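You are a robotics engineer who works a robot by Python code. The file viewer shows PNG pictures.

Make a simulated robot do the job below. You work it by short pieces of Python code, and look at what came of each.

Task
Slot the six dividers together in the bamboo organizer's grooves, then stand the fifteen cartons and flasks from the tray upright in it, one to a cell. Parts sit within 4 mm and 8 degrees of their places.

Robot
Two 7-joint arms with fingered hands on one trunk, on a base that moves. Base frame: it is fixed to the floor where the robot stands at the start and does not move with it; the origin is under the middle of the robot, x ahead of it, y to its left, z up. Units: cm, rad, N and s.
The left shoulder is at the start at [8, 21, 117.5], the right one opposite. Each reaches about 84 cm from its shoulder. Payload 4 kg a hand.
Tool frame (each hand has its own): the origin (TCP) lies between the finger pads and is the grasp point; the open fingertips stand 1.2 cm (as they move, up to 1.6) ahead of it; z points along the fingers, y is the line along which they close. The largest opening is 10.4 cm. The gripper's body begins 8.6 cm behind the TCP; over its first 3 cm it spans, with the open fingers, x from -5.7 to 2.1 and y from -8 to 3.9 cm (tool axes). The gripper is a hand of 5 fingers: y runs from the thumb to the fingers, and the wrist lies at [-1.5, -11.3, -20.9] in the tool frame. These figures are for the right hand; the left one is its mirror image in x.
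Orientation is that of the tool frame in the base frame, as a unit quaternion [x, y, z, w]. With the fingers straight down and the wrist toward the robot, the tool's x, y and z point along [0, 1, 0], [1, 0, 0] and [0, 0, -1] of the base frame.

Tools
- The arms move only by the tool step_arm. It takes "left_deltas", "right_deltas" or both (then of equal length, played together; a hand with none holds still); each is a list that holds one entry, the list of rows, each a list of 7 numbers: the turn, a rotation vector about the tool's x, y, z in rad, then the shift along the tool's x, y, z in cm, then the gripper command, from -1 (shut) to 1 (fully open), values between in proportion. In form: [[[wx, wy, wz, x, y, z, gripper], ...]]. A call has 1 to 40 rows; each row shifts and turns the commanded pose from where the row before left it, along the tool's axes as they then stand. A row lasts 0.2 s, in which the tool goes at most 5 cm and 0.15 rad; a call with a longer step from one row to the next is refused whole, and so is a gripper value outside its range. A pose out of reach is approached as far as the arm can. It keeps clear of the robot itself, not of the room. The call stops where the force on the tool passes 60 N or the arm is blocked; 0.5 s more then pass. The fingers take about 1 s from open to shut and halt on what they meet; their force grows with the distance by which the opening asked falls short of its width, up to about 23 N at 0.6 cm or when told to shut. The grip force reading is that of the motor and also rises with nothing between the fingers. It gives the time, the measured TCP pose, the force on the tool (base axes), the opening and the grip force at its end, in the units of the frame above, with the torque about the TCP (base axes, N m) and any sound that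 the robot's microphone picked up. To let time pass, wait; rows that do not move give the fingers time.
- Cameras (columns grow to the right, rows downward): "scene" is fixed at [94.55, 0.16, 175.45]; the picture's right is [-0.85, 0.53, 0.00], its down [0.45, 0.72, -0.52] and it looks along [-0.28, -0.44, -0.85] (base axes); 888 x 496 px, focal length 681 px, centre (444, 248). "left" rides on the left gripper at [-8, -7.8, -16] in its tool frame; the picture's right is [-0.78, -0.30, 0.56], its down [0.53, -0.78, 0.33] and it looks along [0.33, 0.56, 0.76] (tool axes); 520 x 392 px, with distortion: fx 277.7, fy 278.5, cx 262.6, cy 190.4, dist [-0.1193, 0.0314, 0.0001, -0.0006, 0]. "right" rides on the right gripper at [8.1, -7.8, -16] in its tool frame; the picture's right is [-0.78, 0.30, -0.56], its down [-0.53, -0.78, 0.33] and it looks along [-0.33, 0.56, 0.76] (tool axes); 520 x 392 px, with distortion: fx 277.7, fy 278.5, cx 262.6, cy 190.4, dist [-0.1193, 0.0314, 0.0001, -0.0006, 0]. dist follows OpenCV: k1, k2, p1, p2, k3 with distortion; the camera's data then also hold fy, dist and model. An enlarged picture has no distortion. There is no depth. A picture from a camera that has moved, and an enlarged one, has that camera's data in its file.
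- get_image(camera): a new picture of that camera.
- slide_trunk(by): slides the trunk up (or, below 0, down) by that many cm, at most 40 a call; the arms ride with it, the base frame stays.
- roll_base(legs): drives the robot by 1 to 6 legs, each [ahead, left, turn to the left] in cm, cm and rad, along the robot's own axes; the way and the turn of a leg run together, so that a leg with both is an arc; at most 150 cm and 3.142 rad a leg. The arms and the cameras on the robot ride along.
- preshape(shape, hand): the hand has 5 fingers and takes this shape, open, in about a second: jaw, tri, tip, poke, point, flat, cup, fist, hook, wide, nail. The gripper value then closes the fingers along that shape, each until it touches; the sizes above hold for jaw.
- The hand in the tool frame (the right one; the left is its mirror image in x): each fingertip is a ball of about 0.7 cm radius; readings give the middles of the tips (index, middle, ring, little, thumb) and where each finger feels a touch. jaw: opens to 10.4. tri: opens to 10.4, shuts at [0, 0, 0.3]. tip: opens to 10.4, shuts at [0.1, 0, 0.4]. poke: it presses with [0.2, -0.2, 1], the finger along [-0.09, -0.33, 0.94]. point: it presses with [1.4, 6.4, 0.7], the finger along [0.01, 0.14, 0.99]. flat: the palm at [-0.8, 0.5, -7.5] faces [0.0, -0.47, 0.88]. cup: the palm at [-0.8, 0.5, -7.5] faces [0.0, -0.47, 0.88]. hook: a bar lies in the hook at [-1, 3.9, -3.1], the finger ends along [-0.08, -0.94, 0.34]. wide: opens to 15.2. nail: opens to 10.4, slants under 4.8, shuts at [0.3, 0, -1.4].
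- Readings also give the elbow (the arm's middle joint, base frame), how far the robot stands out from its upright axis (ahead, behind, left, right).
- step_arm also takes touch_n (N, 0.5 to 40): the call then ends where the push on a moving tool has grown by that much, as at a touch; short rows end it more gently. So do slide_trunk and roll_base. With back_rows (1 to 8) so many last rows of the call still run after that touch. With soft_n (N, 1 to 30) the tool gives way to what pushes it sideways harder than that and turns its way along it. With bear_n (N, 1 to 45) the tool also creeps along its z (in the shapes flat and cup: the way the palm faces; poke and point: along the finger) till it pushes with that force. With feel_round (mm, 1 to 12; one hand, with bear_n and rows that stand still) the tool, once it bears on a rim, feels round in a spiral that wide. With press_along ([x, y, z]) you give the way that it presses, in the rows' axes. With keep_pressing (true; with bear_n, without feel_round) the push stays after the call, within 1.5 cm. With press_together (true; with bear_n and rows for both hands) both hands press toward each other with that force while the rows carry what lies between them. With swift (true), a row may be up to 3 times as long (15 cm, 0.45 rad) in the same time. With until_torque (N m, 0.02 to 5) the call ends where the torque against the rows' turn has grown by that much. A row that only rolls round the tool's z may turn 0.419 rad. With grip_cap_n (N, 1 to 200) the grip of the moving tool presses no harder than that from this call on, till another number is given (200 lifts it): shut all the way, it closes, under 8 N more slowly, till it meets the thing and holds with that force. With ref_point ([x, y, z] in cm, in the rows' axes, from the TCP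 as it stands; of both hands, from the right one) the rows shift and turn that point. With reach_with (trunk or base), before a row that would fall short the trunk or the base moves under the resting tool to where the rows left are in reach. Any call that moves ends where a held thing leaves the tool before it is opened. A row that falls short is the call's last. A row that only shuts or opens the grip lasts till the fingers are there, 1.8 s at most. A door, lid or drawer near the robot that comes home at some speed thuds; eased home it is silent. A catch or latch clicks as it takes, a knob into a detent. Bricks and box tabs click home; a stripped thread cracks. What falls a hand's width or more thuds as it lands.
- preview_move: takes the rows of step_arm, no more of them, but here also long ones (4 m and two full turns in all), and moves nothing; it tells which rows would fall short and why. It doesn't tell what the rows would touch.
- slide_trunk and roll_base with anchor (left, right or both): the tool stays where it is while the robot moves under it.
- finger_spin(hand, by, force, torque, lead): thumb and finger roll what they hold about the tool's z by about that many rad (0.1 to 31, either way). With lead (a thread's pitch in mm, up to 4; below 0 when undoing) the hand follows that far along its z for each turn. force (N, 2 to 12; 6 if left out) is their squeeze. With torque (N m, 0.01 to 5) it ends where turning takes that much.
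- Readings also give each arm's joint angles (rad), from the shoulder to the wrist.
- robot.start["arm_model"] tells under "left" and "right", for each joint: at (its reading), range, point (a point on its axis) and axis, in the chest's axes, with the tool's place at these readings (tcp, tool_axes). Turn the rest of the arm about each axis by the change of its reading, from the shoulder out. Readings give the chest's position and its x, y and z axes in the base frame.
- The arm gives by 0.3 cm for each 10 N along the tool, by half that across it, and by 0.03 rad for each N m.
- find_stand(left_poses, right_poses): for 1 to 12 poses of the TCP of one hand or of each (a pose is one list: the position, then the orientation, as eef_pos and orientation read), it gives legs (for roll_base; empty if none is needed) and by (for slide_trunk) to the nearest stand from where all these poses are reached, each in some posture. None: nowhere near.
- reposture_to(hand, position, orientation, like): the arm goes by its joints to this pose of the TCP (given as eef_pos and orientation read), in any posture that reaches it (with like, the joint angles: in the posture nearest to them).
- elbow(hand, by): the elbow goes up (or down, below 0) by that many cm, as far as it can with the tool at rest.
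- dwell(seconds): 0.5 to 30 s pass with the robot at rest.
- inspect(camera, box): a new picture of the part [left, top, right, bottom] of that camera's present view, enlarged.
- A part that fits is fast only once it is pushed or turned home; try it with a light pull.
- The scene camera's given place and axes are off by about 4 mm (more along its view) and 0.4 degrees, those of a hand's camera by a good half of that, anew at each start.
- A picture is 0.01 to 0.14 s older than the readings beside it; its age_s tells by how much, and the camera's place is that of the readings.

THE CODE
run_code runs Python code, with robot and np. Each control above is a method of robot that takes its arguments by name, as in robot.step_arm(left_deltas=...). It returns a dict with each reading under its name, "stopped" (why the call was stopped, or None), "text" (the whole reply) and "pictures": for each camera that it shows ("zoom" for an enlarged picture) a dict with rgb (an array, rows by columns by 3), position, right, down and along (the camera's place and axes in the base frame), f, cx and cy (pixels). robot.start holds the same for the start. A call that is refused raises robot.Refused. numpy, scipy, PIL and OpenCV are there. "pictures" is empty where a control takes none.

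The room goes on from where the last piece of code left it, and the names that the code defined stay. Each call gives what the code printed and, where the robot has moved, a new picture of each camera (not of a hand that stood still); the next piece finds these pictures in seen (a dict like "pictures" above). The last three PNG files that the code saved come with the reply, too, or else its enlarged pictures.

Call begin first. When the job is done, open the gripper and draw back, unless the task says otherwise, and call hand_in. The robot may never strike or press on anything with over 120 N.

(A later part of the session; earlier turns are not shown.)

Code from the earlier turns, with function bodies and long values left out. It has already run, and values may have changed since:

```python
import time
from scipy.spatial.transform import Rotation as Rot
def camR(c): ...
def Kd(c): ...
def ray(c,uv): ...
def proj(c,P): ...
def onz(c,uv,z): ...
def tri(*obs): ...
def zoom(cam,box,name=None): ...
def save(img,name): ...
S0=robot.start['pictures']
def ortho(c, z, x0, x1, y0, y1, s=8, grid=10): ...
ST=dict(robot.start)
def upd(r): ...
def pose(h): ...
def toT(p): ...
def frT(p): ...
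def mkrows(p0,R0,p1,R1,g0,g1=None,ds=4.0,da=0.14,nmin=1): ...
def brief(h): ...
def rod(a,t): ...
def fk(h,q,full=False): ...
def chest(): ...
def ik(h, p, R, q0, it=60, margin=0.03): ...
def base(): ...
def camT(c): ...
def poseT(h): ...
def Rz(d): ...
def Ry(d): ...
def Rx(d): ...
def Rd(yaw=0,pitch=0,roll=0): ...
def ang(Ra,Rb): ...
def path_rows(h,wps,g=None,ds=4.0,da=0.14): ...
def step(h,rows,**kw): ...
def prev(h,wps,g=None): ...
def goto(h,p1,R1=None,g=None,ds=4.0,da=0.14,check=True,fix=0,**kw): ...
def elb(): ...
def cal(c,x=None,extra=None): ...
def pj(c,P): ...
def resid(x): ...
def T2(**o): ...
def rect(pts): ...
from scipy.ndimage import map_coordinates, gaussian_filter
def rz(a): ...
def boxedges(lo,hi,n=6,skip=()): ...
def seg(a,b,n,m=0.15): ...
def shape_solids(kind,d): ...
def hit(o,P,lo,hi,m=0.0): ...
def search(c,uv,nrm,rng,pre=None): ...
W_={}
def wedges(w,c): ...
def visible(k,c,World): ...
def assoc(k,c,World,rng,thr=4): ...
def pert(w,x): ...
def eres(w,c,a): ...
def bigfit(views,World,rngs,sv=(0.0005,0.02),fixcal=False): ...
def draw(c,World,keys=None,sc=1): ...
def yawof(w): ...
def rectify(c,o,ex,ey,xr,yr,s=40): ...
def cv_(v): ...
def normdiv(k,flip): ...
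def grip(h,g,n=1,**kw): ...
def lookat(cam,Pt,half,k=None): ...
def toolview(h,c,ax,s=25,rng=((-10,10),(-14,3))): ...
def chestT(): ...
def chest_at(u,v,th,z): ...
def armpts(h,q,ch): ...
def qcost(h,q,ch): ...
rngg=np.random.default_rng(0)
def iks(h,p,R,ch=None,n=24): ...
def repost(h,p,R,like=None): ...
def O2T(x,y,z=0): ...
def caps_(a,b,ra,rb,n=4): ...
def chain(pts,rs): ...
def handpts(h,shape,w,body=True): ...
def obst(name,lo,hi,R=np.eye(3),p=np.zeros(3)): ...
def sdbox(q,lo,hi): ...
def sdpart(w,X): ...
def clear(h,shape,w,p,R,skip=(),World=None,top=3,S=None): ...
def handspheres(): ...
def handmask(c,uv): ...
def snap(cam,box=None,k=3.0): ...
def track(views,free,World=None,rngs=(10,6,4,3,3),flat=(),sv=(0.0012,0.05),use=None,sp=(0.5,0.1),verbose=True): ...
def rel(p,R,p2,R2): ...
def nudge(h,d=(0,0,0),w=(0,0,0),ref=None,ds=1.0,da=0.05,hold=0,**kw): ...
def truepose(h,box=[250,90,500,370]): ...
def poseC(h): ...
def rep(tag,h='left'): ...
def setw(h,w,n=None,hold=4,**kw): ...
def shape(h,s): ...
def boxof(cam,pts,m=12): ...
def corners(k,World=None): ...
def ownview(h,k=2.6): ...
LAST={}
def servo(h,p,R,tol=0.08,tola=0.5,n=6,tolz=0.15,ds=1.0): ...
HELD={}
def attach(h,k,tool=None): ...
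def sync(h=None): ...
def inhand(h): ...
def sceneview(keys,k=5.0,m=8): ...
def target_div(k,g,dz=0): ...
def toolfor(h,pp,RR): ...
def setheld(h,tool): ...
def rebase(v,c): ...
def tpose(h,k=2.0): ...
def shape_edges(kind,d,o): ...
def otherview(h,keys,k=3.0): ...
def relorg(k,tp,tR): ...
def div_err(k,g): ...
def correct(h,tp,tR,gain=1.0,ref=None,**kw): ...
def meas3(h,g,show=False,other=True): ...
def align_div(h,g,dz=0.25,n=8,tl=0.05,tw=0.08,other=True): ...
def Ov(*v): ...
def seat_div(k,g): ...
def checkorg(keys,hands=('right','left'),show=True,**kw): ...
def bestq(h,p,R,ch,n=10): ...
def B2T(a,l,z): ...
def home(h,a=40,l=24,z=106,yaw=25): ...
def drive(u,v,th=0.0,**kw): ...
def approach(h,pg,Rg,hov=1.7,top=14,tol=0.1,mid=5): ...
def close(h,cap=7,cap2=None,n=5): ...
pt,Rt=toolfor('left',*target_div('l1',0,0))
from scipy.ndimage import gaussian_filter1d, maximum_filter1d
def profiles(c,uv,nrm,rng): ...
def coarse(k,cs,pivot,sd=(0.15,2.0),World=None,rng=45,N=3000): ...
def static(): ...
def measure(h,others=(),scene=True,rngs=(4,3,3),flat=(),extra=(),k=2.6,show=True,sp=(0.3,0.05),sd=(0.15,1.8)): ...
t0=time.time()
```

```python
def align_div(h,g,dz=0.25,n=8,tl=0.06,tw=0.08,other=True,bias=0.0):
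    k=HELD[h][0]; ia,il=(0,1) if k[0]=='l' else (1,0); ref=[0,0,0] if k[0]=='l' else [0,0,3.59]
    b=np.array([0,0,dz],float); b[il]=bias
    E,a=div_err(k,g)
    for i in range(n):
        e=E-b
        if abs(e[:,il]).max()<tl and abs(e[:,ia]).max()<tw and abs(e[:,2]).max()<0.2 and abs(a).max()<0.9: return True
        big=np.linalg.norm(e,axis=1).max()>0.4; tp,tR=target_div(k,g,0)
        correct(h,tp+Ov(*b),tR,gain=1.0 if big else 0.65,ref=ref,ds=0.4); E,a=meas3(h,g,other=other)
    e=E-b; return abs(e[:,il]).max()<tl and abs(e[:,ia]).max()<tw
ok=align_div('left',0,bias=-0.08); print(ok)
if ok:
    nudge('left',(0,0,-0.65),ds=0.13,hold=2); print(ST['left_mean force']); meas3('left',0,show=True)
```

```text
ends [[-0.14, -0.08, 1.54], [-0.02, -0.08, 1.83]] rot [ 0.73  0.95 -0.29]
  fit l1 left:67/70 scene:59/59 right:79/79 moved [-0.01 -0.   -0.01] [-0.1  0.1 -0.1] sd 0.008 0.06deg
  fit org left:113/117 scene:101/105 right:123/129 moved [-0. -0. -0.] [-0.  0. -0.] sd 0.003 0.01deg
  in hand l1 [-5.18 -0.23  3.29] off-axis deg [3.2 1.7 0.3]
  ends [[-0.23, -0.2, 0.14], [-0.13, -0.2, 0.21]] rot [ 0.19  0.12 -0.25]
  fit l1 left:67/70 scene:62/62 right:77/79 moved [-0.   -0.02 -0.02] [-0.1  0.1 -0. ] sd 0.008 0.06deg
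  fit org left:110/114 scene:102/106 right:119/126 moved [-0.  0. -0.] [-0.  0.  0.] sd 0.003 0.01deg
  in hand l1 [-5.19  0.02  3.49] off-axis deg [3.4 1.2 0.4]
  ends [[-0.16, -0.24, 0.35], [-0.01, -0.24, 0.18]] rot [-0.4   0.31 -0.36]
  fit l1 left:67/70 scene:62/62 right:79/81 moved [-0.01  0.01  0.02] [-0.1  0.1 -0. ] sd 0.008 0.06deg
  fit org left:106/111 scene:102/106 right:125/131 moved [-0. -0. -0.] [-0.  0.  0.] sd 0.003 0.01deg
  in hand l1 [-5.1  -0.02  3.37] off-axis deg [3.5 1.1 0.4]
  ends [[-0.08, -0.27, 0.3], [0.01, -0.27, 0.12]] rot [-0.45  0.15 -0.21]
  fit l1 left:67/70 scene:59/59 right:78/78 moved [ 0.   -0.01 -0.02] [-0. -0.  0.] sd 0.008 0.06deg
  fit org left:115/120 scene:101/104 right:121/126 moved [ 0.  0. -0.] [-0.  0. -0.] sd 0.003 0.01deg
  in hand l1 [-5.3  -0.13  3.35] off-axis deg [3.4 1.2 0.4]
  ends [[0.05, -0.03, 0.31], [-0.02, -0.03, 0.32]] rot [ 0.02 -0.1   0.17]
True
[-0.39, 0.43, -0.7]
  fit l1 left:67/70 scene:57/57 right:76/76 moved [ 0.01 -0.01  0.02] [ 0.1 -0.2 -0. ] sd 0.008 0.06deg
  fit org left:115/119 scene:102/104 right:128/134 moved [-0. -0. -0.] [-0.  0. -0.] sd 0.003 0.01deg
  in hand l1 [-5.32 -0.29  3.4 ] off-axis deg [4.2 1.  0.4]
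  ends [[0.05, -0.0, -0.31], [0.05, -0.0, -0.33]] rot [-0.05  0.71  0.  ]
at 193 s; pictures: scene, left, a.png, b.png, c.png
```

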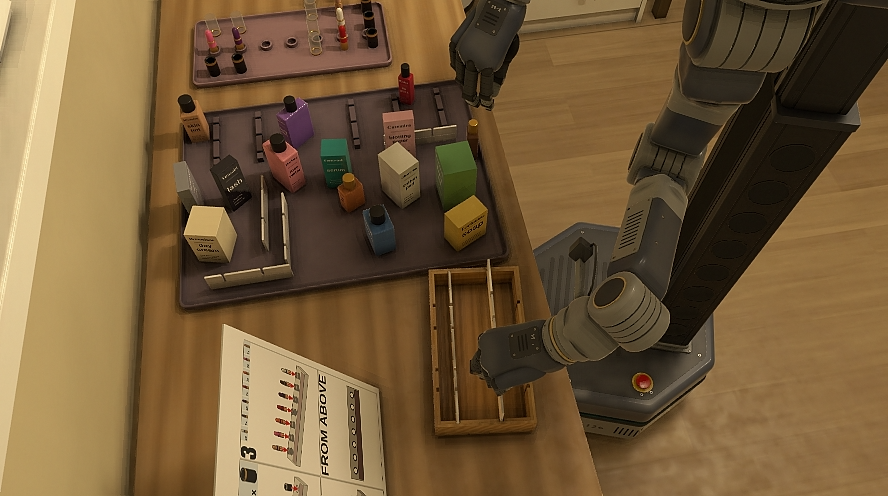

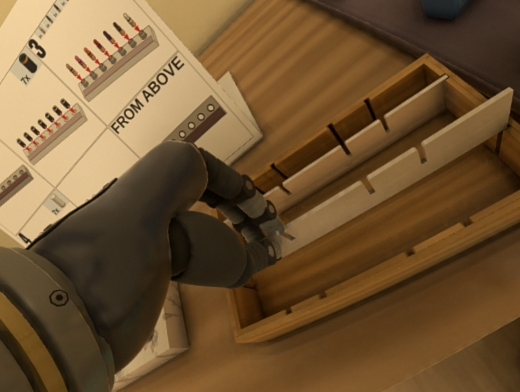

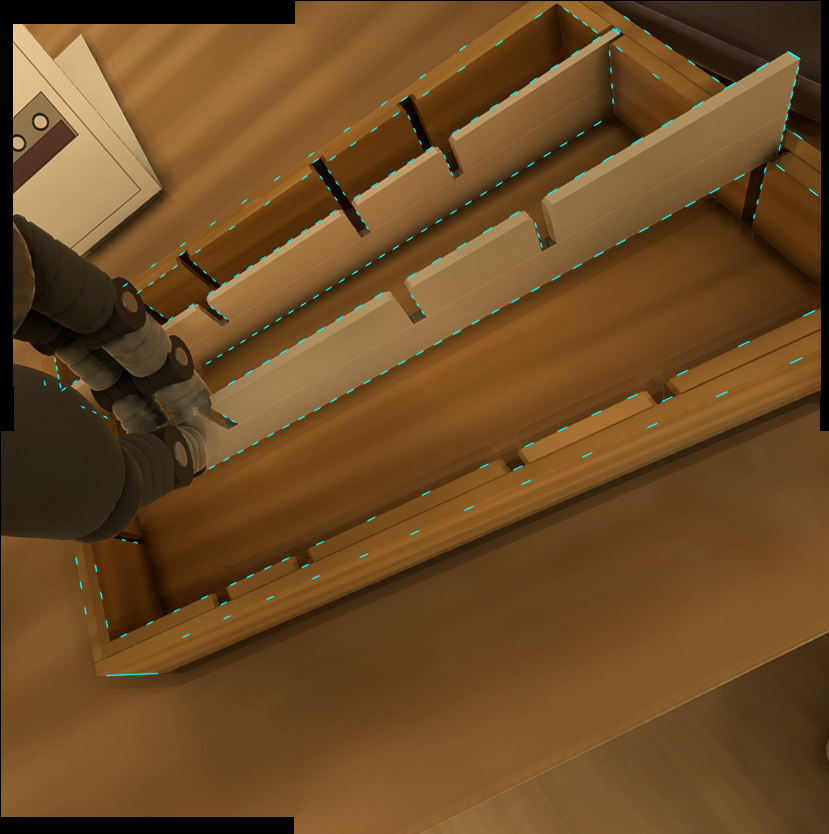

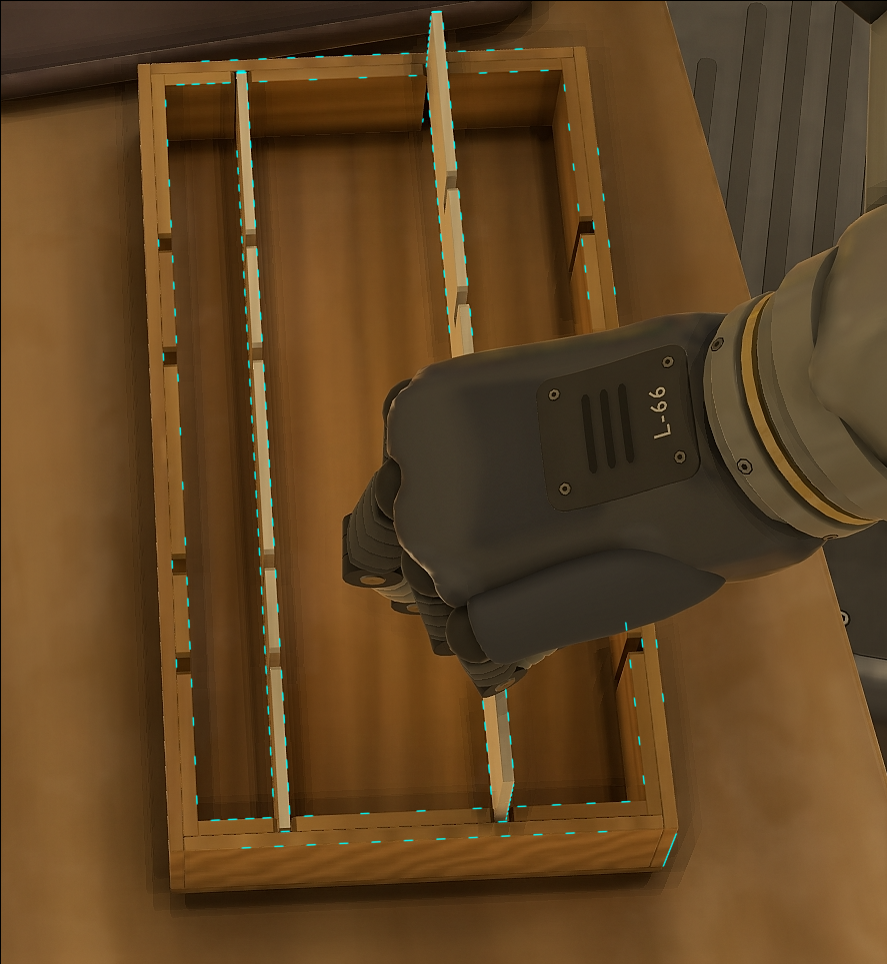

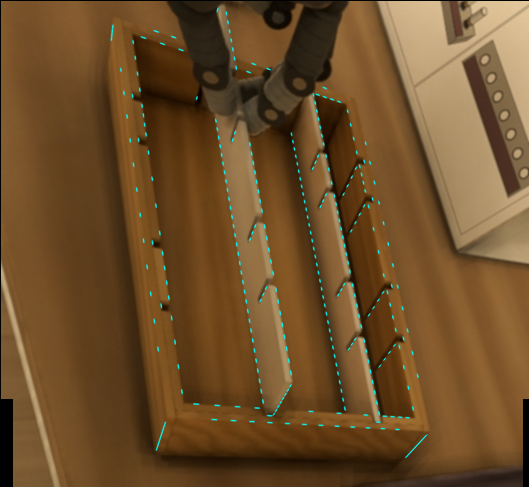

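```python
def lower(h,depth,stepz=1.0,tn=4,k=0.05):
    """straight down in stages, easing off side loads"""
    left=depth
    while left>1e-3:
        s=min(stepz,left); F=toT(ST.get(h+'_mean force',[0,0,0])); lat=np.array([F[0],F[1],0]); lat=lat*k if np.linalg.norm(lat)>0.8 else lat*0
        r=nudge(h,np.array([0,0,-s])+np.clip(lat,-0.15,0.15),ds=0.2,hold=3,touch_n=tn); left-=s
        print('   lower',round(depth-left,2),np.round(toT(ST.get(h+'_mean force',[0,0,0])),1),np.round(toT(ST[h+'_contact_force']),1))
        if r['stopped']: return False
    return True
lower('left',3.0); meas3('left',0)
for h in ('left','right'):
    r=robot.get_image(camera=h); print([k for k in r if 'eef' in k]); 
    c=r['pictures'][h]
    if h+'_eef_pos' in r:
        p=np.array(r[h+'_eef_pos']); R=Rot.from_quat(r[h+'_orientation']).as_matrix(); print(p,ST[h+'_eef_pos'],R.T@(c['position']-p),R.T@camR(c))
    c=S0[h]; p=np.array(robot.start[h+'_eef_pos']); R=Rot.from_quat(robot.start[h+'_orientation']).as_matrix(); print('start',R.T@(c['position']-p),R.T@camR(c))
```

```text
lower 1.0 [ 0.  -0.1 -0.3] [-0.3  0.2 -0.5]
   lower 2.0 [1.  1.8 0.6] [1.7 2.  0.7]
   lower 3.0 [-2.3 -0.7  0.6] [-2.7 -0.5 -0.2]
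  fit l1 left:61/64 scene:41/41 right:65/65 moved [-0.  0.  0.] [ 0.1  0.2 -0. ] sd 0.008 0.06deg
  fit org left:86/91 scene:103/104 right:125/129 moved [ 0. -0. -0.] [ 0.  0. -0.] sd 0.003 0.02deg
  in hand l1 [-5.45 -0.28  3.36] off-axis deg [3.8 1.1 0.5]
  ends [[0.04, 0.08, -3.34], [0.04, 0.08, -3.31]] rot [0.08 0.28 0.  ]
[]
start [ -7.838  -7.712 -15.81 ] [[-0.776  0.535  0.335]
 [-0.296 -0.777  0.556]
 [ 0.557  0.332  0.761]]
[]
start [  8.045  -7.72  -15.847] [[-0.775 -0.535 -0.335]
 [ 0.296 -0.777  0.556]
 [-0.558  0.332  0.761]]
at 199 s; pictures: scene, left, 746_zoom.png, 748_zoom.png, 749_zoom.png
```

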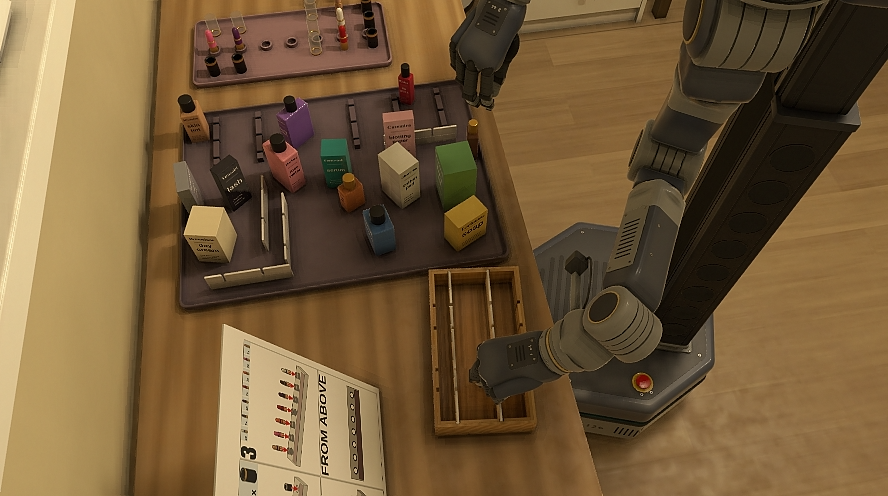

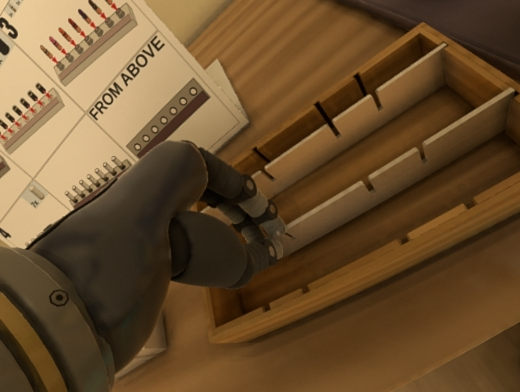

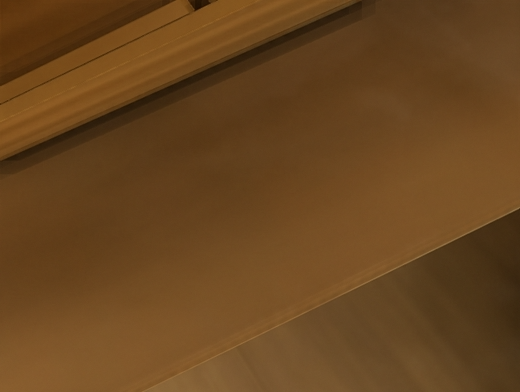

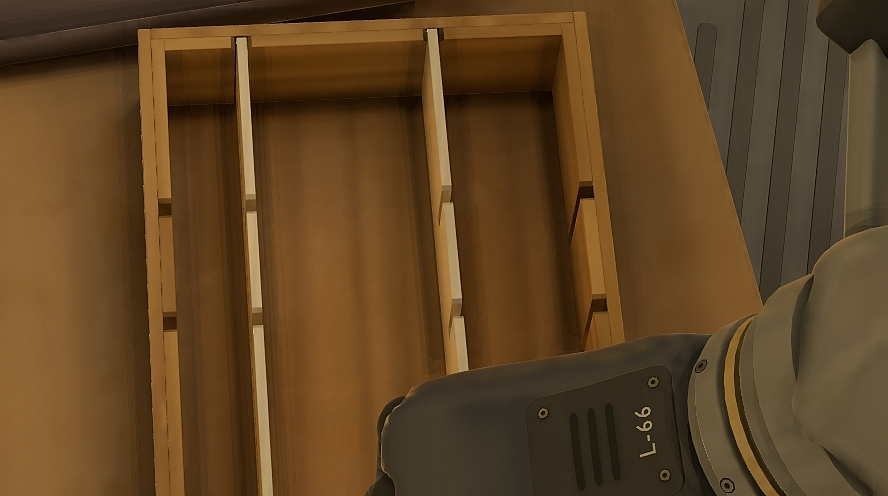

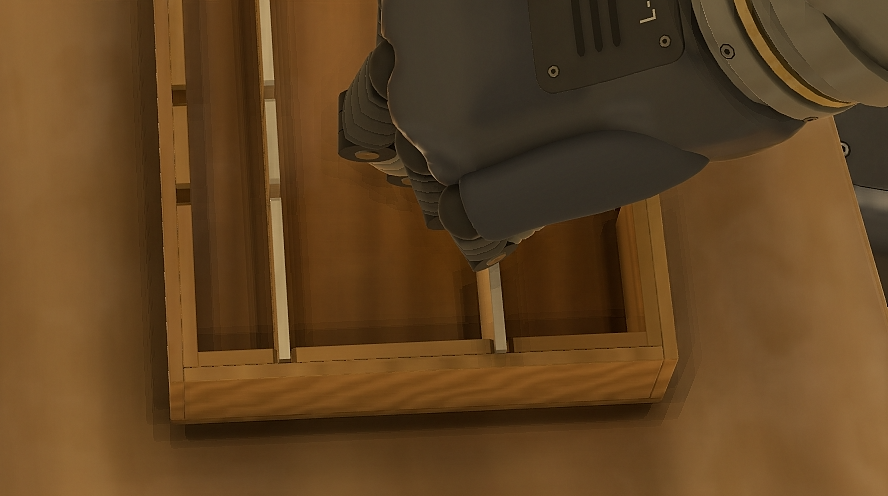

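```python
CT={'left':[], 'right':[]}
_snap2=snap
def camtool(h):
    a=np.array([x[0] for x in CT[h]]); Rm=Rot.from_matrix([x[1] for x in CT[h]]).mean().as_matrix(); return a.mean(0),Rm
CTF={}
def snap(cam,box=None,k=3.0):
    c=_snap2(cam,box,k)
    if cam!='scene':
        p,R=poseT(cam); s=(R.T@(c['position']-p),R.T@camR(c))
        if not CT[cam] or np.linalg.norm(CT[cam][-1][0]-s[0])>1e-6: CT[cam].append(s)
        if cam in CTF:
            t,Rm=CTF[cam]; R=camR(c)@Rm.T; c['pose'][cam]=(c['position']-R@t,R)
    return c
nudge('left',(-0.1,-0.03,-0.15),ds=0.2,hold=2)
setw('left',1.1,n=2,hold=5); HELD.pop('left')
for i in range(6):
    nudge('left',(0,0,0.8 if i<3 else 3),ds=0.8); nudge('right',(0,0,0.3 if i%2 else -0.3))
    snap('left',[0,0,520,392],1); snap('right',[0,0,520,392],1)
for h in CT:
    print(np.array([x[0] for x in CT[h]])); print(camtool(h))
seat_div('l1',0); cs=checkorg(['l1','l2']); div_err('l1',0); div_err('l2',1)
```

```text
setw left w=1.34 f=0.1 [[-0.81, 1.14, 0.28], [0.84, 1.22, 0.43], [2.55, -0.75, -5.55], [3.73, -0.76, -6.22], [-0.06, -1.47, 0.3]]
[[ -7.909  -7.889 -15.907]
 [ -7.986  -7.937 -15.846]
 [ -8.052  -7.911 -15.853]
 [ -7.797  -7.853 -15.975]
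 [ -8.027  -7.949 -15.836]
 [ -8.132  -8.147 -15.746]]
(array([ -7.984,  -7.948, -15.86 ]), array([[-0.777,  0.534,  0.334],
       [-0.296, -0.777,  0.555],
       [ 0.556,  0.333,  0.762]]))
[[  8.098  -7.615 -15.875]
 [  8.035  -7.988 -15.894]
 [  8.169  -7.867 -15.835]
 [  8.07   -7.895 -16.024]
 [  7.942  -7.795 -15.922]
 [  7.946  -7.749 -15.672]]
(array([  8.043,  -7.818, -15.87 ]), array([[-0.776, -0.535, -0.334],
       [ 0.295, -0.777,  0.556],
       [-0.557,  0.333,  0.761]]))
  fit org scene:99/103 right:135/145 left:125/129 moved [ 0. -0. -0.] [0. 0. 0.] sd 0.003 0.02deg
  fit l1 scene:34/34 right:83/83 left:85/88 moved [-0.02  0.04  0.02] [ 0.1  0.1 -0. ] sd 0.009 0.07deg
  fit l2 scene:71/71 right:83/83 left:88/88 moved [-0.   -0.01  0.  ] [-0.  0. -0.] sd 0.008 0.06deg
  ends [[-0.04, 0.05, -3.6], [-0.01, 0.05, -3.56]] rot [ 0.1   0.14 -0.07]
  ends [[-0.03, -0.02, -3.58], [-0.01, -0.02, -3.55]] rot [ 0.07  0.37 -0.05]
at 210 s; pictures: scene, left, a.png, b.png, c.png
```

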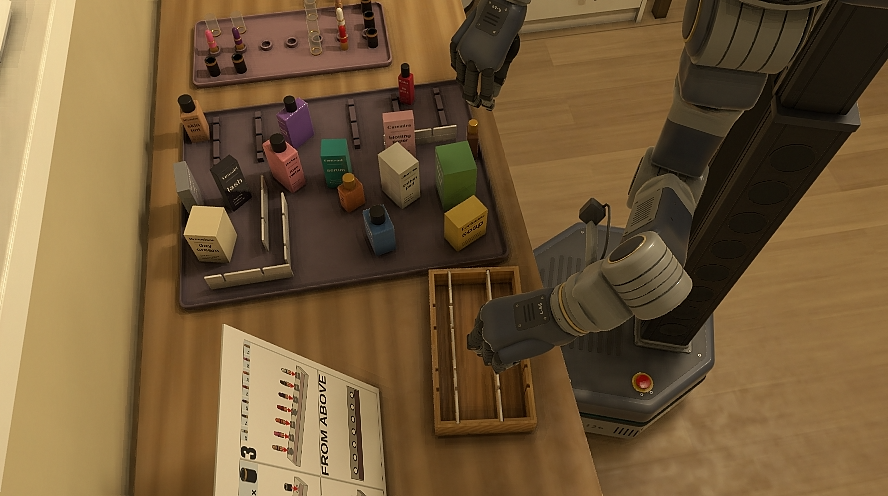

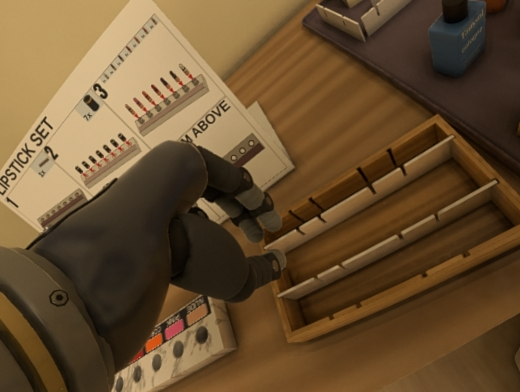

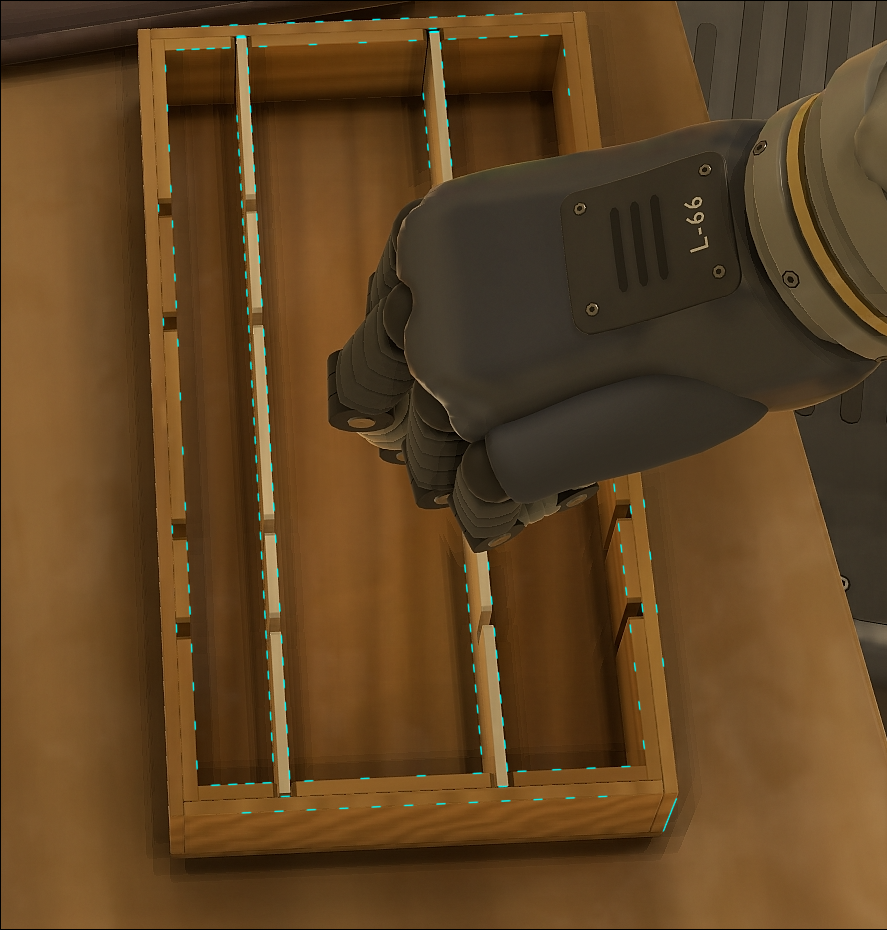

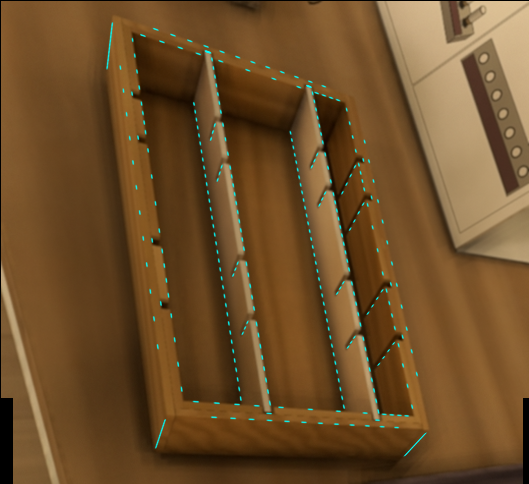

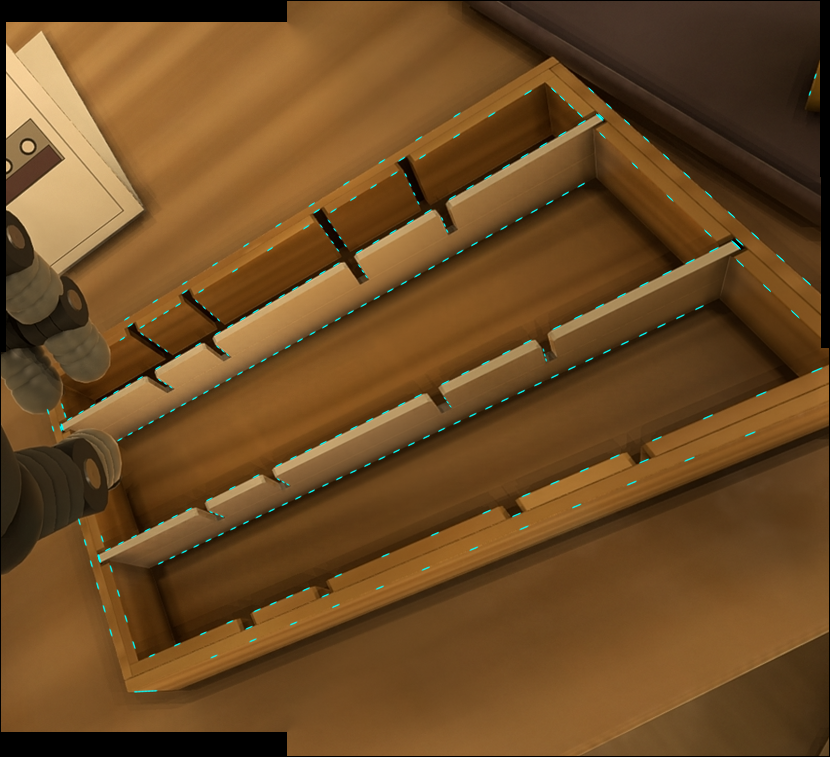

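```python
CTF['left']=(np.array([-8.0,-7.84,-15.87]),camtool('left')[1]); CTF['right']=(np.array([8.06,-7.82,-15.87]),camtool('right')[1])
def divgrasp(k,h,X,dz=0.3):
    w=W_[k]; p=w['p']+w['R']@[X,0,3.59-dz]; return p,Rd(yawof(w)+(-90 if h=='left' else 90))
for k,h in [('s4','left'),('s1','left'),('s2','left'),('s3','right')]:
    for X in [-5,-4.2,-3.6,-3,-1.2,-0.7,0,0.8,2.3,2.6,5.2]:
        print(k,X,clear(h,'tri',1.2,*divgrasp(k,h,X),skip=[k],top=2))
ch=chest_at(0,0,0,129.5)
for a,z in [(40,108),(45,108),(45,115),(50,112)]:
    for ph in (-30,0,30):
        Rr=Ry(ph)@Rd(0,0,90); o=iks('right',[a,-1.5,z],Rr,ch,8); print(a,z,ph,[(round(m,2),np.round(e)) for m,q,e in o[:2]])
print(Rd(0,0,90))
```

```text
s4 -5 [(1.06, 'comb72'), (1.57, 'brown')]
s4 -4.2 [(1.05, 'comb72'), (1.21, 'pink')]
s4 -3.6 [(0.72, 'pink'), (1.05, 'comb72')]
s4 -3 [(0.23, 'pink'), (1.09, 'comb72')]
s4 -1.2 [(-0.11, 'pink'), (2.08, 'comb72')]
s4 -0.7 [(-0.12, 'pink'), (2.35, 'table')]
s4 0 [(-0.14, 'pink'), (1.85, 'comb80')]
s4 0.8 [(-0.58, 'pink'), (1.35, 'comb80')]
s4 2.3 [(-1.78, 'pink'), (1.05, 'comb80')]
s4 2.6 [(-1.82, 'pink'), (1.05, 'comb80')]
s4 5.2 [(-1.75, 'pink'), (1.14, 'comb80')]
s1 -5 [(-0.85, 's2'), (1.65, 's3')]
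s1 -4.2 [(-0.05, 's2'), (1.32, 's3')]
s1 -3.6 [(0.54, 's2'), (1.25, 's3')]
s1 -3 [(1.14, 's2'), (1.29, 's3')]
s1 -1.2 [(1.16, 'cream'), (2.18, 's3')]
s1 -0.7 [(0.82, 'cream'), (2.35, 'table')]
s1 0 [(0.47, 'cream'), (2.35, 'table')]
s1 0.8 [(0.48, 'cream'), (2.35, 'table')]
s1 2.3 [(-0.67, 'cream'), (2.35, 'table')]
s1 2.6 [(-0.96, 'cream'), (2.35, 'table')]
s1 5.2 [(-0.51, 'cream'), (2.35, 'table')]
s2 -5 [(-0.49, 's3'), (2.35, 'table')]
s2 -4.2 [(-0.49, 's3'), (2.35, 'table')]
s2 -3.6 [(-0.49, 's3'), (2.35, 'table')]
s2 -3 [(-0.48, 's3'), (2.35, 'table')]
s2 -1.2 [(-0.47, 's3'), (2.35, 'table')]
s2 -0.7 [(-0.47, 's3'), (2.35, 'table')]
s2 0 [(-0.47, 's3'), (2.35, 'table')]
s2 0.8 [(-0.46, 's3'), (2.35, 'table')]
s2 2.3 [(0.16, 's3'), (2.35, 'table')]
s2 2.6 [(0.44, 's3'), (2.35, 'table')]
s2 5.2 [(0.51, 's1'), (1.54, 's3')]
s3 -5 [(-0.08, 'cream'), (0.7, 's2')]
s3 -4.2 [(-0.26, 'cream'), (0.69, 's2')]
s3 -3.6 [(-0.38, 'cream'), (0.68, 's2')]
s3 -3 [(-0.32, 'cream'), (0.67, 's2')]
s3 -1.2 [(0.0, 'black'), (0.65, 's2')]
s3 -0.7 [(-0.38, 'black'), (0.64, 's2')]
s3 0 [(-0.79, 'black'), (0.63, 's2')]
s3 0.8 [(-0.57, 'black'), (0.62, 's2')]
s3 2.3 [(-1.06, 'black'), (0.6, 's2')]
s3 2.6 [(-1.17, 'black'), (0.61, 's2')]
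s3 5.2 [(-0.93, 'black'), (-0.37, 'rose')]
40 108 -30 [(np.float64(0.87), array([  1., -21., 100.])), (np.float64(0.84), array([  1., -18., 100.]))]
40 108 0 [(np.float64(0.65), array([ -1., -21., 101.])), (np.float64(0.65), array([ -0., -17., 101.]))]
40 108 30 [(np.float64(0.51), array([  3., -15., 100.])), (np.float64(0.51), array([  2., -19., 100.]))]
45 108 -30 [(np.float64(0.93), array([  6., -21., 100.])), (np.float64(0.93), array([  6., -21., 100.]))]
45 108 0 [(np.float64(0.79), array([  4., -23., 100.])), (np.float64(0.79), array([  4., -21., 100.]))]
45 108 30 [(np.float64(0.67), array([  7., -19., 100.])), (np.float64(0.67), array([  7., -22., 100.]))]
45 115 -30 [(np.float64(0.82), array([  7., -22., 100.])), (np.float64(0.82), array([  7., -22., 100.]))]
45 115 0 [(np.float64(0.62), array([  7., -20., 100.])), (np.float64(0.62), array([  7., -19., 100.]))]
45 115 30 [(np.float64(0.55), array([ 12., -30., 101.])), (np.float64(0.55), array([ 12., -20., 100.]))]
50 112 -30 [(np.float64(0.87), array([ 11., -24., 100.])), (np.float64(0.85), array([ 11., -25., 100.]))]
50 112 0 [(np.float64(0.85), array([ 11., -16., 100.])), (np.float64(0.85), array([ 11., -19., 100.]))]
50 112 30 [(np.float64(0.77), array([ 15., -36., 105.])), (np.float64(0.76), array([ 14., -23., 100.]))]
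[[ 0.  1.  0.]
 [ 0.  0.  1.]
 [ 1.  0. -0.]]
at 210 s; pictures: none, as the robot has not moved
```

```python
nudge('left',(0,0,9),ds=3); home('right',a=40,l=24,z=106,yaw=45)
pg,Rg=divgrasp('s4','left',-4.25,0.35)
setw('left',1.5)
goto('left',[76,-24,104],Rd(-55),ds=3,da=0.1)
print(prev('left',[(pg+[0,0,14],Rg),(pg,Rg)]), clear('left','tri',1.5,pg,Rg,skip=['s4']))
approach('left',pg,Rg)
save(draw(LAST['left'],W_),'a.png')
```

```text
right at [ 62.09 -66.36 105.6 ] err [ 0.3  -0.15 -0.4 ] 0.16deg F=[ 0.4 -0.5  0.7] w=0.99
setw left w=1.67 f=0.0 [[-0.83, 1.38, 0.28], [0.92, 1.53, 0.33], [2.55, -0.75, -5.55], [3.73, -0.76, -6.22], [0.03, -1.63, 0.29]]
left at [ 76.2  -23.78 104.2 ] err [0.2  0.22 0.2 ] 0.33deg F=[ 0.9 -0.6 -0.5] w=1.67
every row is in reach [(1.0, 'comb72'), (1.25, 'pink'), (2.25, 'brown')]
left at [ 72.23 -42.64  97.83] err [-0.25 -0.18  0.01] 0.64deg F=[ 0.4 -0.4  0.4] w=1.67
servo left 4 err [ 0.02 -0.06 -0.05] [ 0.   -0.13 -0.17]
at grasp [-0.059  0.092  0.089] [-0.03 -0.06 -0.17] [0.38, 0.0, -0.3] [[-0.83, 1.38, 0.28], [0.92, 1.53, 0.33], [2.55, -0.75, -5.55], [3.73, -0.76, -6.22], [0.03, -1.63, 0.29]] {'left': array([ 54.,  -9., 100.]), 'right': array([ 33., -67., 103.])}
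at 227 s; pictures: scene, right, left, a.png
```

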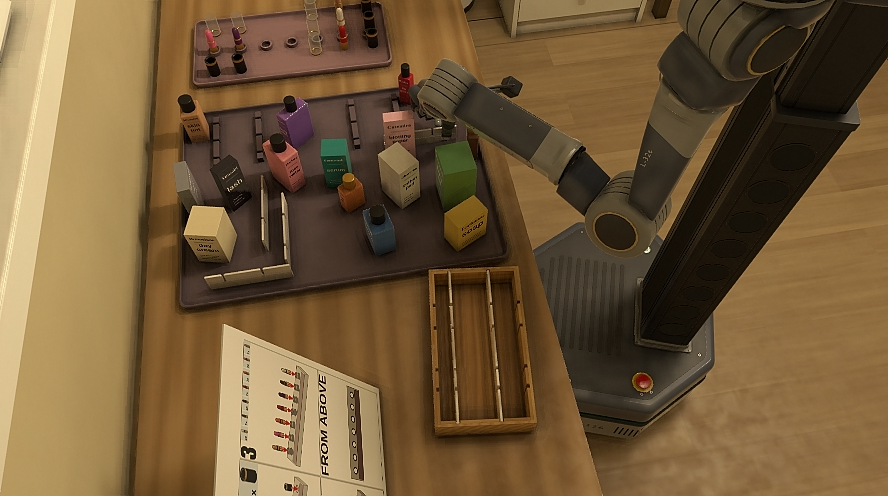

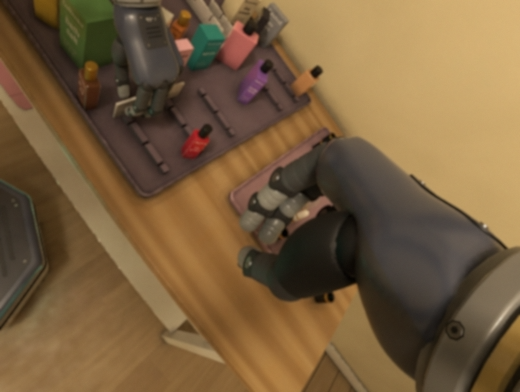

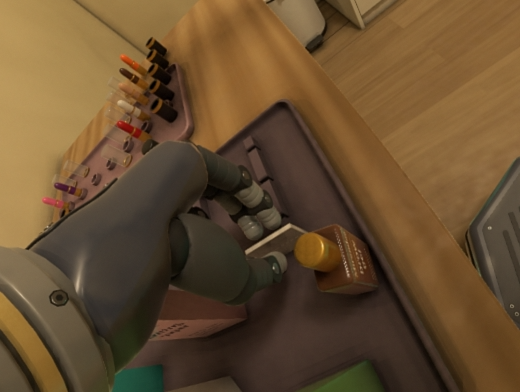

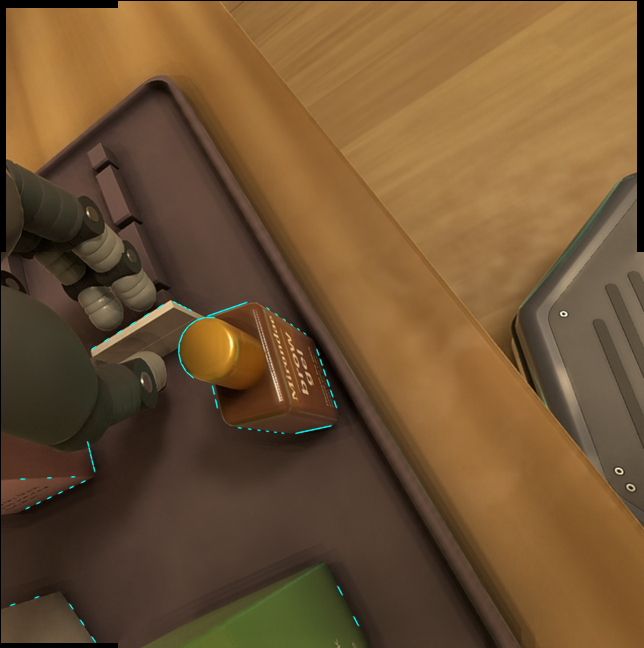

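```python
close('left',6,10)
attach('left','s4',tpose('left'))
nudge('left',(0,0,1.6),ds=0.3); nudge('left',(0,-1.5,3),ds=0.5,hold=2)
cs=measure('left',extra=[otherview('left',['s4'])],sd=(0.15,2.5))
```

```text
closed left w=0.06 f=10.1 touch [[-0.91, 0.29, 0.32], [0.83, 0.08, 0.32], None, None, [-0.01, -0.22, 0.31]] F [-0.17, 0.14, 0.09]
  fit s4 left:23/23 scene:21/23 right:15/15 moved [0.01 0.01 0.01] [ 0.  -0.   0.1] sd 0.014 0.21deg
  in hand s4 [ 4.22 -0.33  3.43] off-axis deg [ 3.8 -1.5 -1.8]
at 234 s; pictures: scene, left, a.png, b.png, c.png
```

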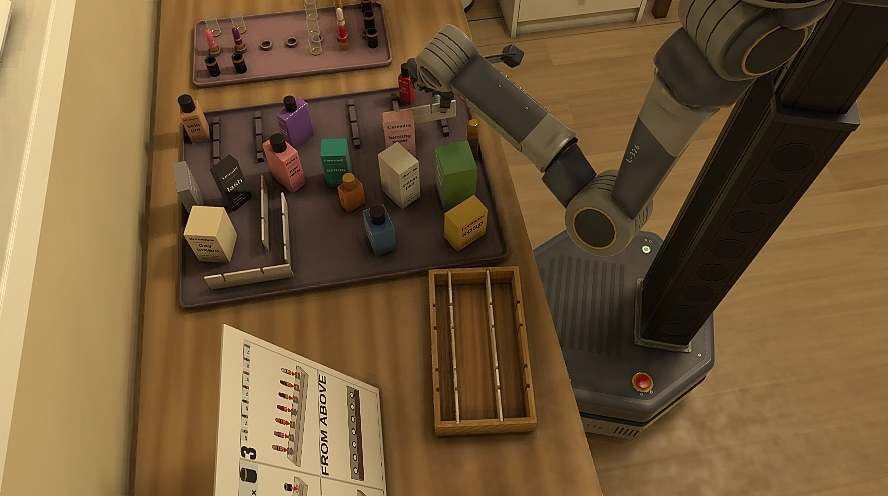

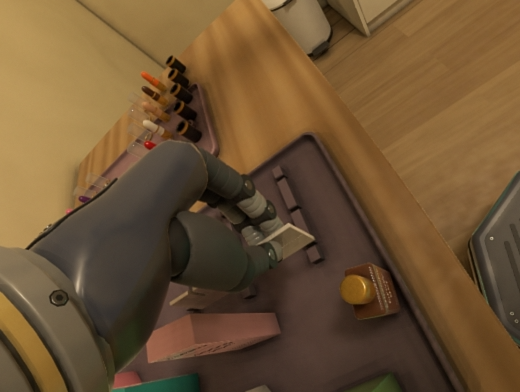

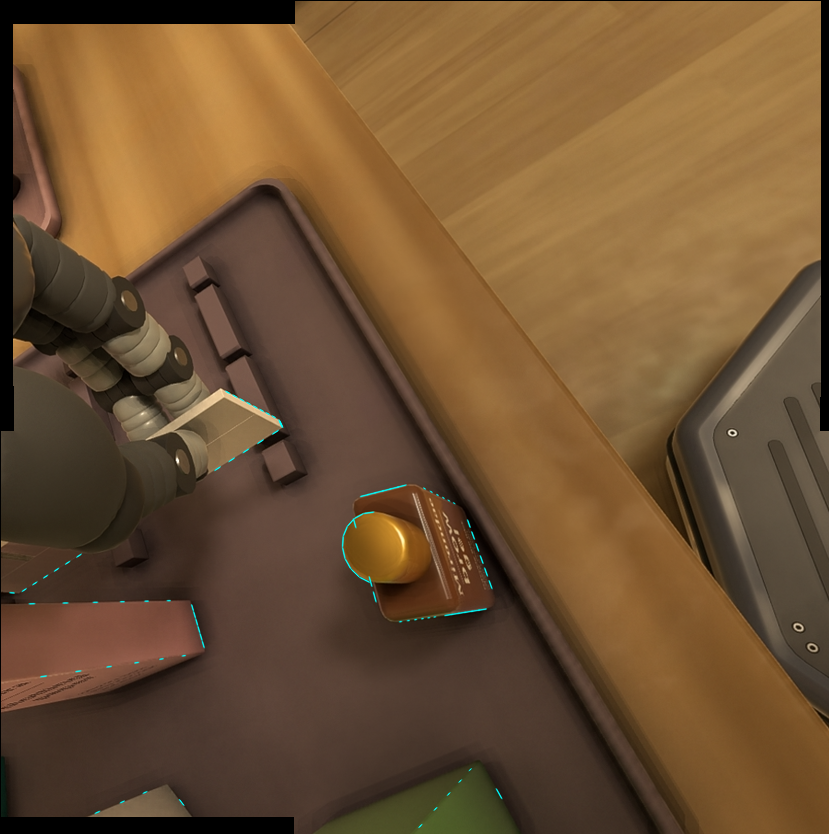

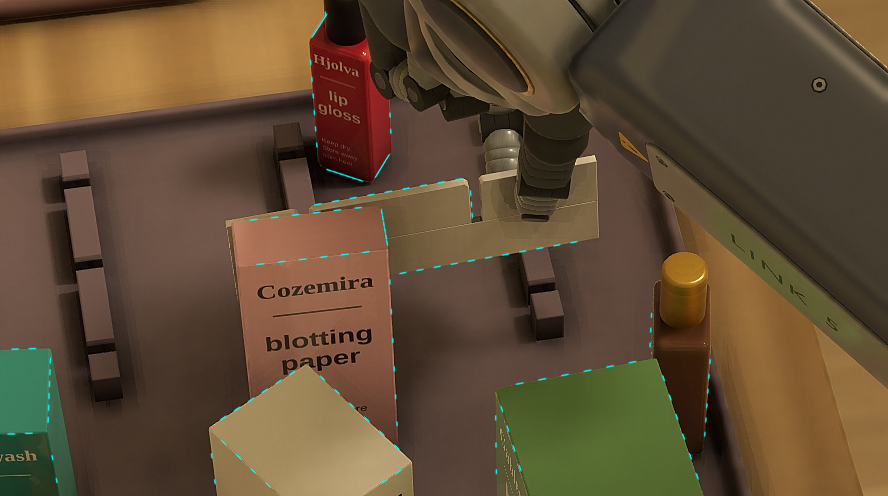

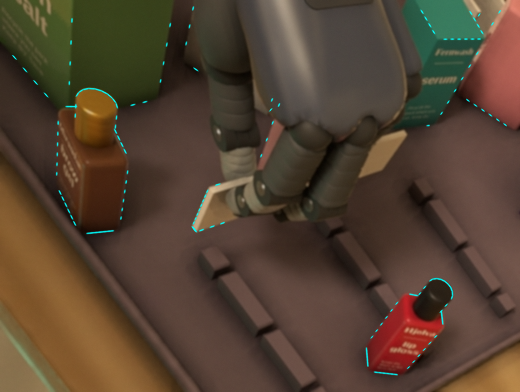

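```python
nudge('left',(0,0,16),ds=2); goto('left',B2T(42,22,106),Rd(np.degrees(base()[1])-35),ds=2.5,da=0.08); print(elb())
YO=yawof(W_['org'])
for u,v,th in [(30,-14,20),(28,-8,20),(30,0,0),(30,-5,10),(30,-18,35)]:
    ch=chest_at(u,v,th,129.5); o=[bestq('right',O2T(0.5,y,4),Rd(YO+90),ch,8) for y in (-6,7)]
    print(u,v,th,[(round(m,2),q,np.round(e)) for m,q,e in o])
```

```text
left at [ 79.82 -23.61 106.29] err [0.14 0.17 0.29] 0.29deg F=[-0.3 -0.  -0.5] w=0.05
{'left': array([ 59.,  -4., 103.]), 'right': array([ 33., -67., 104.])}
30 -14 20 [(np.float64(0.85), array([ 0.985,  0.387, -1.334,  1.536,  0.836, -1.16 , -0.82 ]), array([ 52., -39., 102.])), (np.float64(1.02), array([ 0.284,  0.577, -1.   ,  1.216,  0.808, -0.989, -0.565]), array([ 60., -32., 104.]))]
28 -8 20 [(np.float64(0.71), array([ 1.109,  0.334, -1.204,  1.526,  0.864, -1.3  , -1.046]), array([ 48., -33., 101.])), (np.float64(1.04), array([ 0.592,  0.645, -1.281,  1.29 ,  0.982, -0.964, -0.632]), array([ 59., -31., 105.]))]
30 0 0 [(np.float64(0.97), array([ 0.814,  0.761, -1.556,  1.367,  1.318, -1.037, -1.022]), array([ 51., -37., 108.])), (np.float64(1.05), array([ 0.336,  0.87 , -1.512,  1.178,  1.33 , -0.84 , -0.752]), array([ 59., -30., 110.]))]
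30 -5 10 [(np.float64(0.75), array([ 0.95 ,  0.418, -1.265,  1.489,  0.943, -1.257, -1.031]), array([ 48., -34., 102.])), (np.float64(0.98), array([ 0.381,  0.598, -1.14 ,  1.261,  0.948, -1.025, -0.72 ]), array([ 57., -29., 104.]))]
30 -18 35 [(np.float64(0.66), array([ 0.749,  0.036, -0.571,  1.662,  0.569, -1.347, -1.032]), array([ 48., -32., 100.])), (np.float64(1.08), array([ 0.697,  0.593, -1.295,  1.354,  0.796, -0.93 , -0.38 ]), array([ 64., -34., 104.]))]
at 238 s; pictures: scene, left
```

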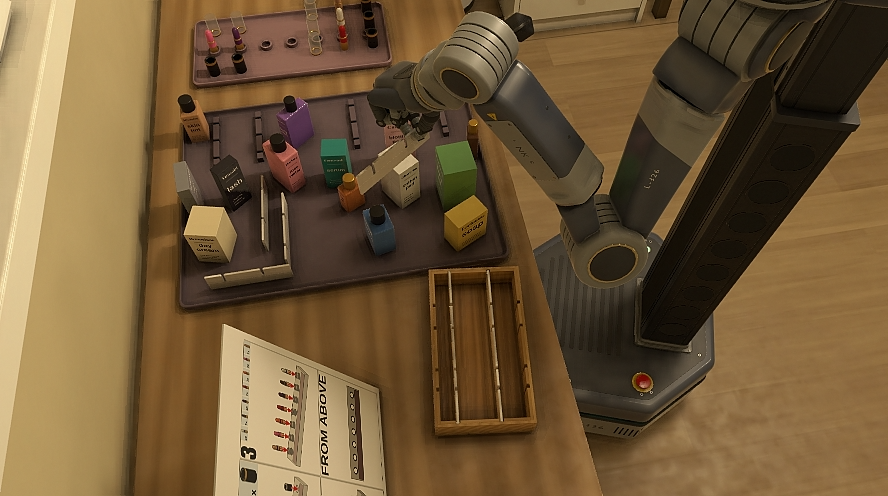

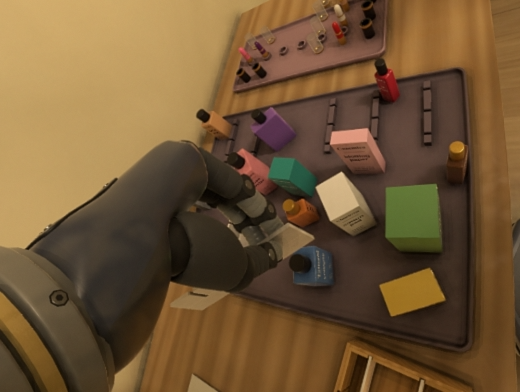

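```python
drive(30,0,0)
PH=np.array([78,0,108.]); RHO={'right':Ry(-15)@Rd(0,0,90),'left':Ry(-15)@Rd(0,0,-90)}
print(prev('left',[(PH+[0,2,3],RHO['left'])])); print(prev('right',[(PH+[0,-12,0],RHO['right'])]))
setw('right',2.0)
goto('left',PH+[0,2,3],RHO['left'],ds=2.5,da=0.08); print(elb(),ST['left_joint angles'])
goto('right',PH+[0,-12,0],RHO['right'],ds=3,da=0.12); print(elb(),ST['right_joint angles'])
```

```text
drive None [29.3 -0.1] 0.1
every row is in reach
every row is in reach
setw right w=2.01 f=0.1 [[0.88, 1.69, 0.44], [-0.8, 1.69, 0.33], [-2.55, -0.73, -5.45], [-3.55, -0.75, -6.12], [0.0, -1.76, 0.3]]
left at [ 77.9    2.22 110.94] err [-0.1   0.22 -0.06] 0.17deg F=[-0.3  0.4  1. ] w=0.02
{'left': array([38., 22., 99.]), 'right': array([ 44., -36., 104.])} [0.503, 0.086, -0.457, 1.669, 1.682, -0.965, -0.106]
right at [ 77.98 -11.9  107.96] err [-0.02  0.1  -0.04] 0.29deg F=[-0.8 -0.2 -0.9] w=2.04
{'left': array([38., 22., 99.]), 'right': array([ 39., -24., 100.])} [0.81, 0.15, -0.499, 1.506, 1.787, -1.25, -0.194]
at 251 s; pictures: scene, right, left
```

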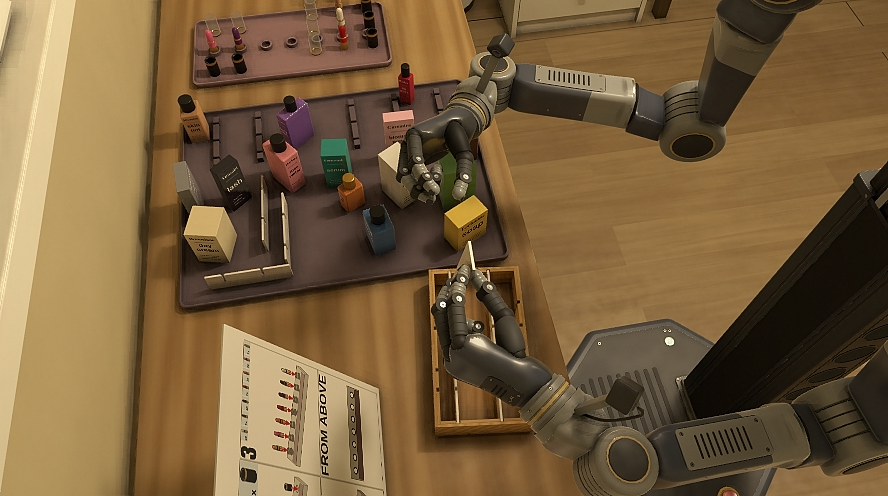

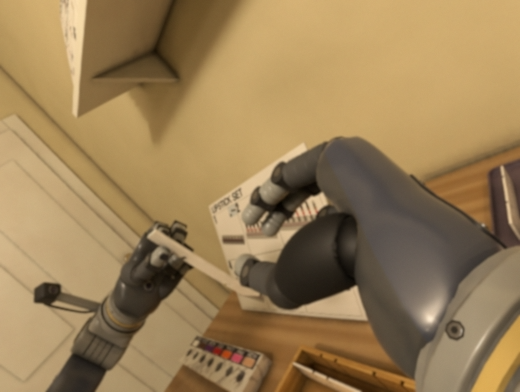

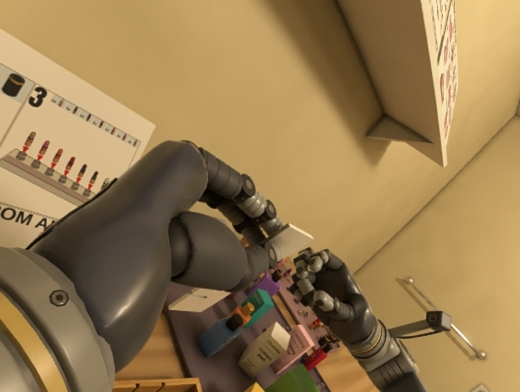

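```python
def fullview(h,k=2.0):
    v=snap(h,[150,120,520,392] if h=='left' else [0,120,370,392],k)
    c=track([v],[],rngs=(10,6,4,3),sv=(0.0015,0.1),use=static())[0]; LAST[h]=c; return rebase(v,c)
def takepose(k,h,X=0.4,dz=0.35):
    w=W_[k]; sx=1 if h=='left' else -1
    x=sx*w['R'][:,0]; z=w['R'][:,2]; R=np.c_[x,np.cross(z,x),z]@Rx(-3.5)
    return w['p']+w['R']@[X,0,dz],R
sync(); cs=measure('left',extra=[fullview('right')],sd=(0.2,2.5),k=2.0)
pt,Rt=takepose('s4','right'); print(pt,ang(Rt,poseT('right')[1]),rel(*poseT('right'),*LAST['right']['tool']))
print(prev('right',[(pt-3*Rt[:,2],Rt),(pt,Rt)]))
```

```text
fit s4 left:22/22 scene:23/23 right:27/29 moved [0.   0.02 0.04] [-0.  -0.  -0.2] sd 0.016 0.16deg
  in hand s4 [ 4.3  -0.42  3.37] off-axis deg [ 3.5 -0.2 -3.4]
[ 78.669  -0.864 106.471] 8.027019547917096 (array([0.036, 0.098, 0.022]), array([ 0.06,  0.01, -0.08]))
every row is in reach
at 251 s; pictures: scene, a.png, b.png, c.png
```

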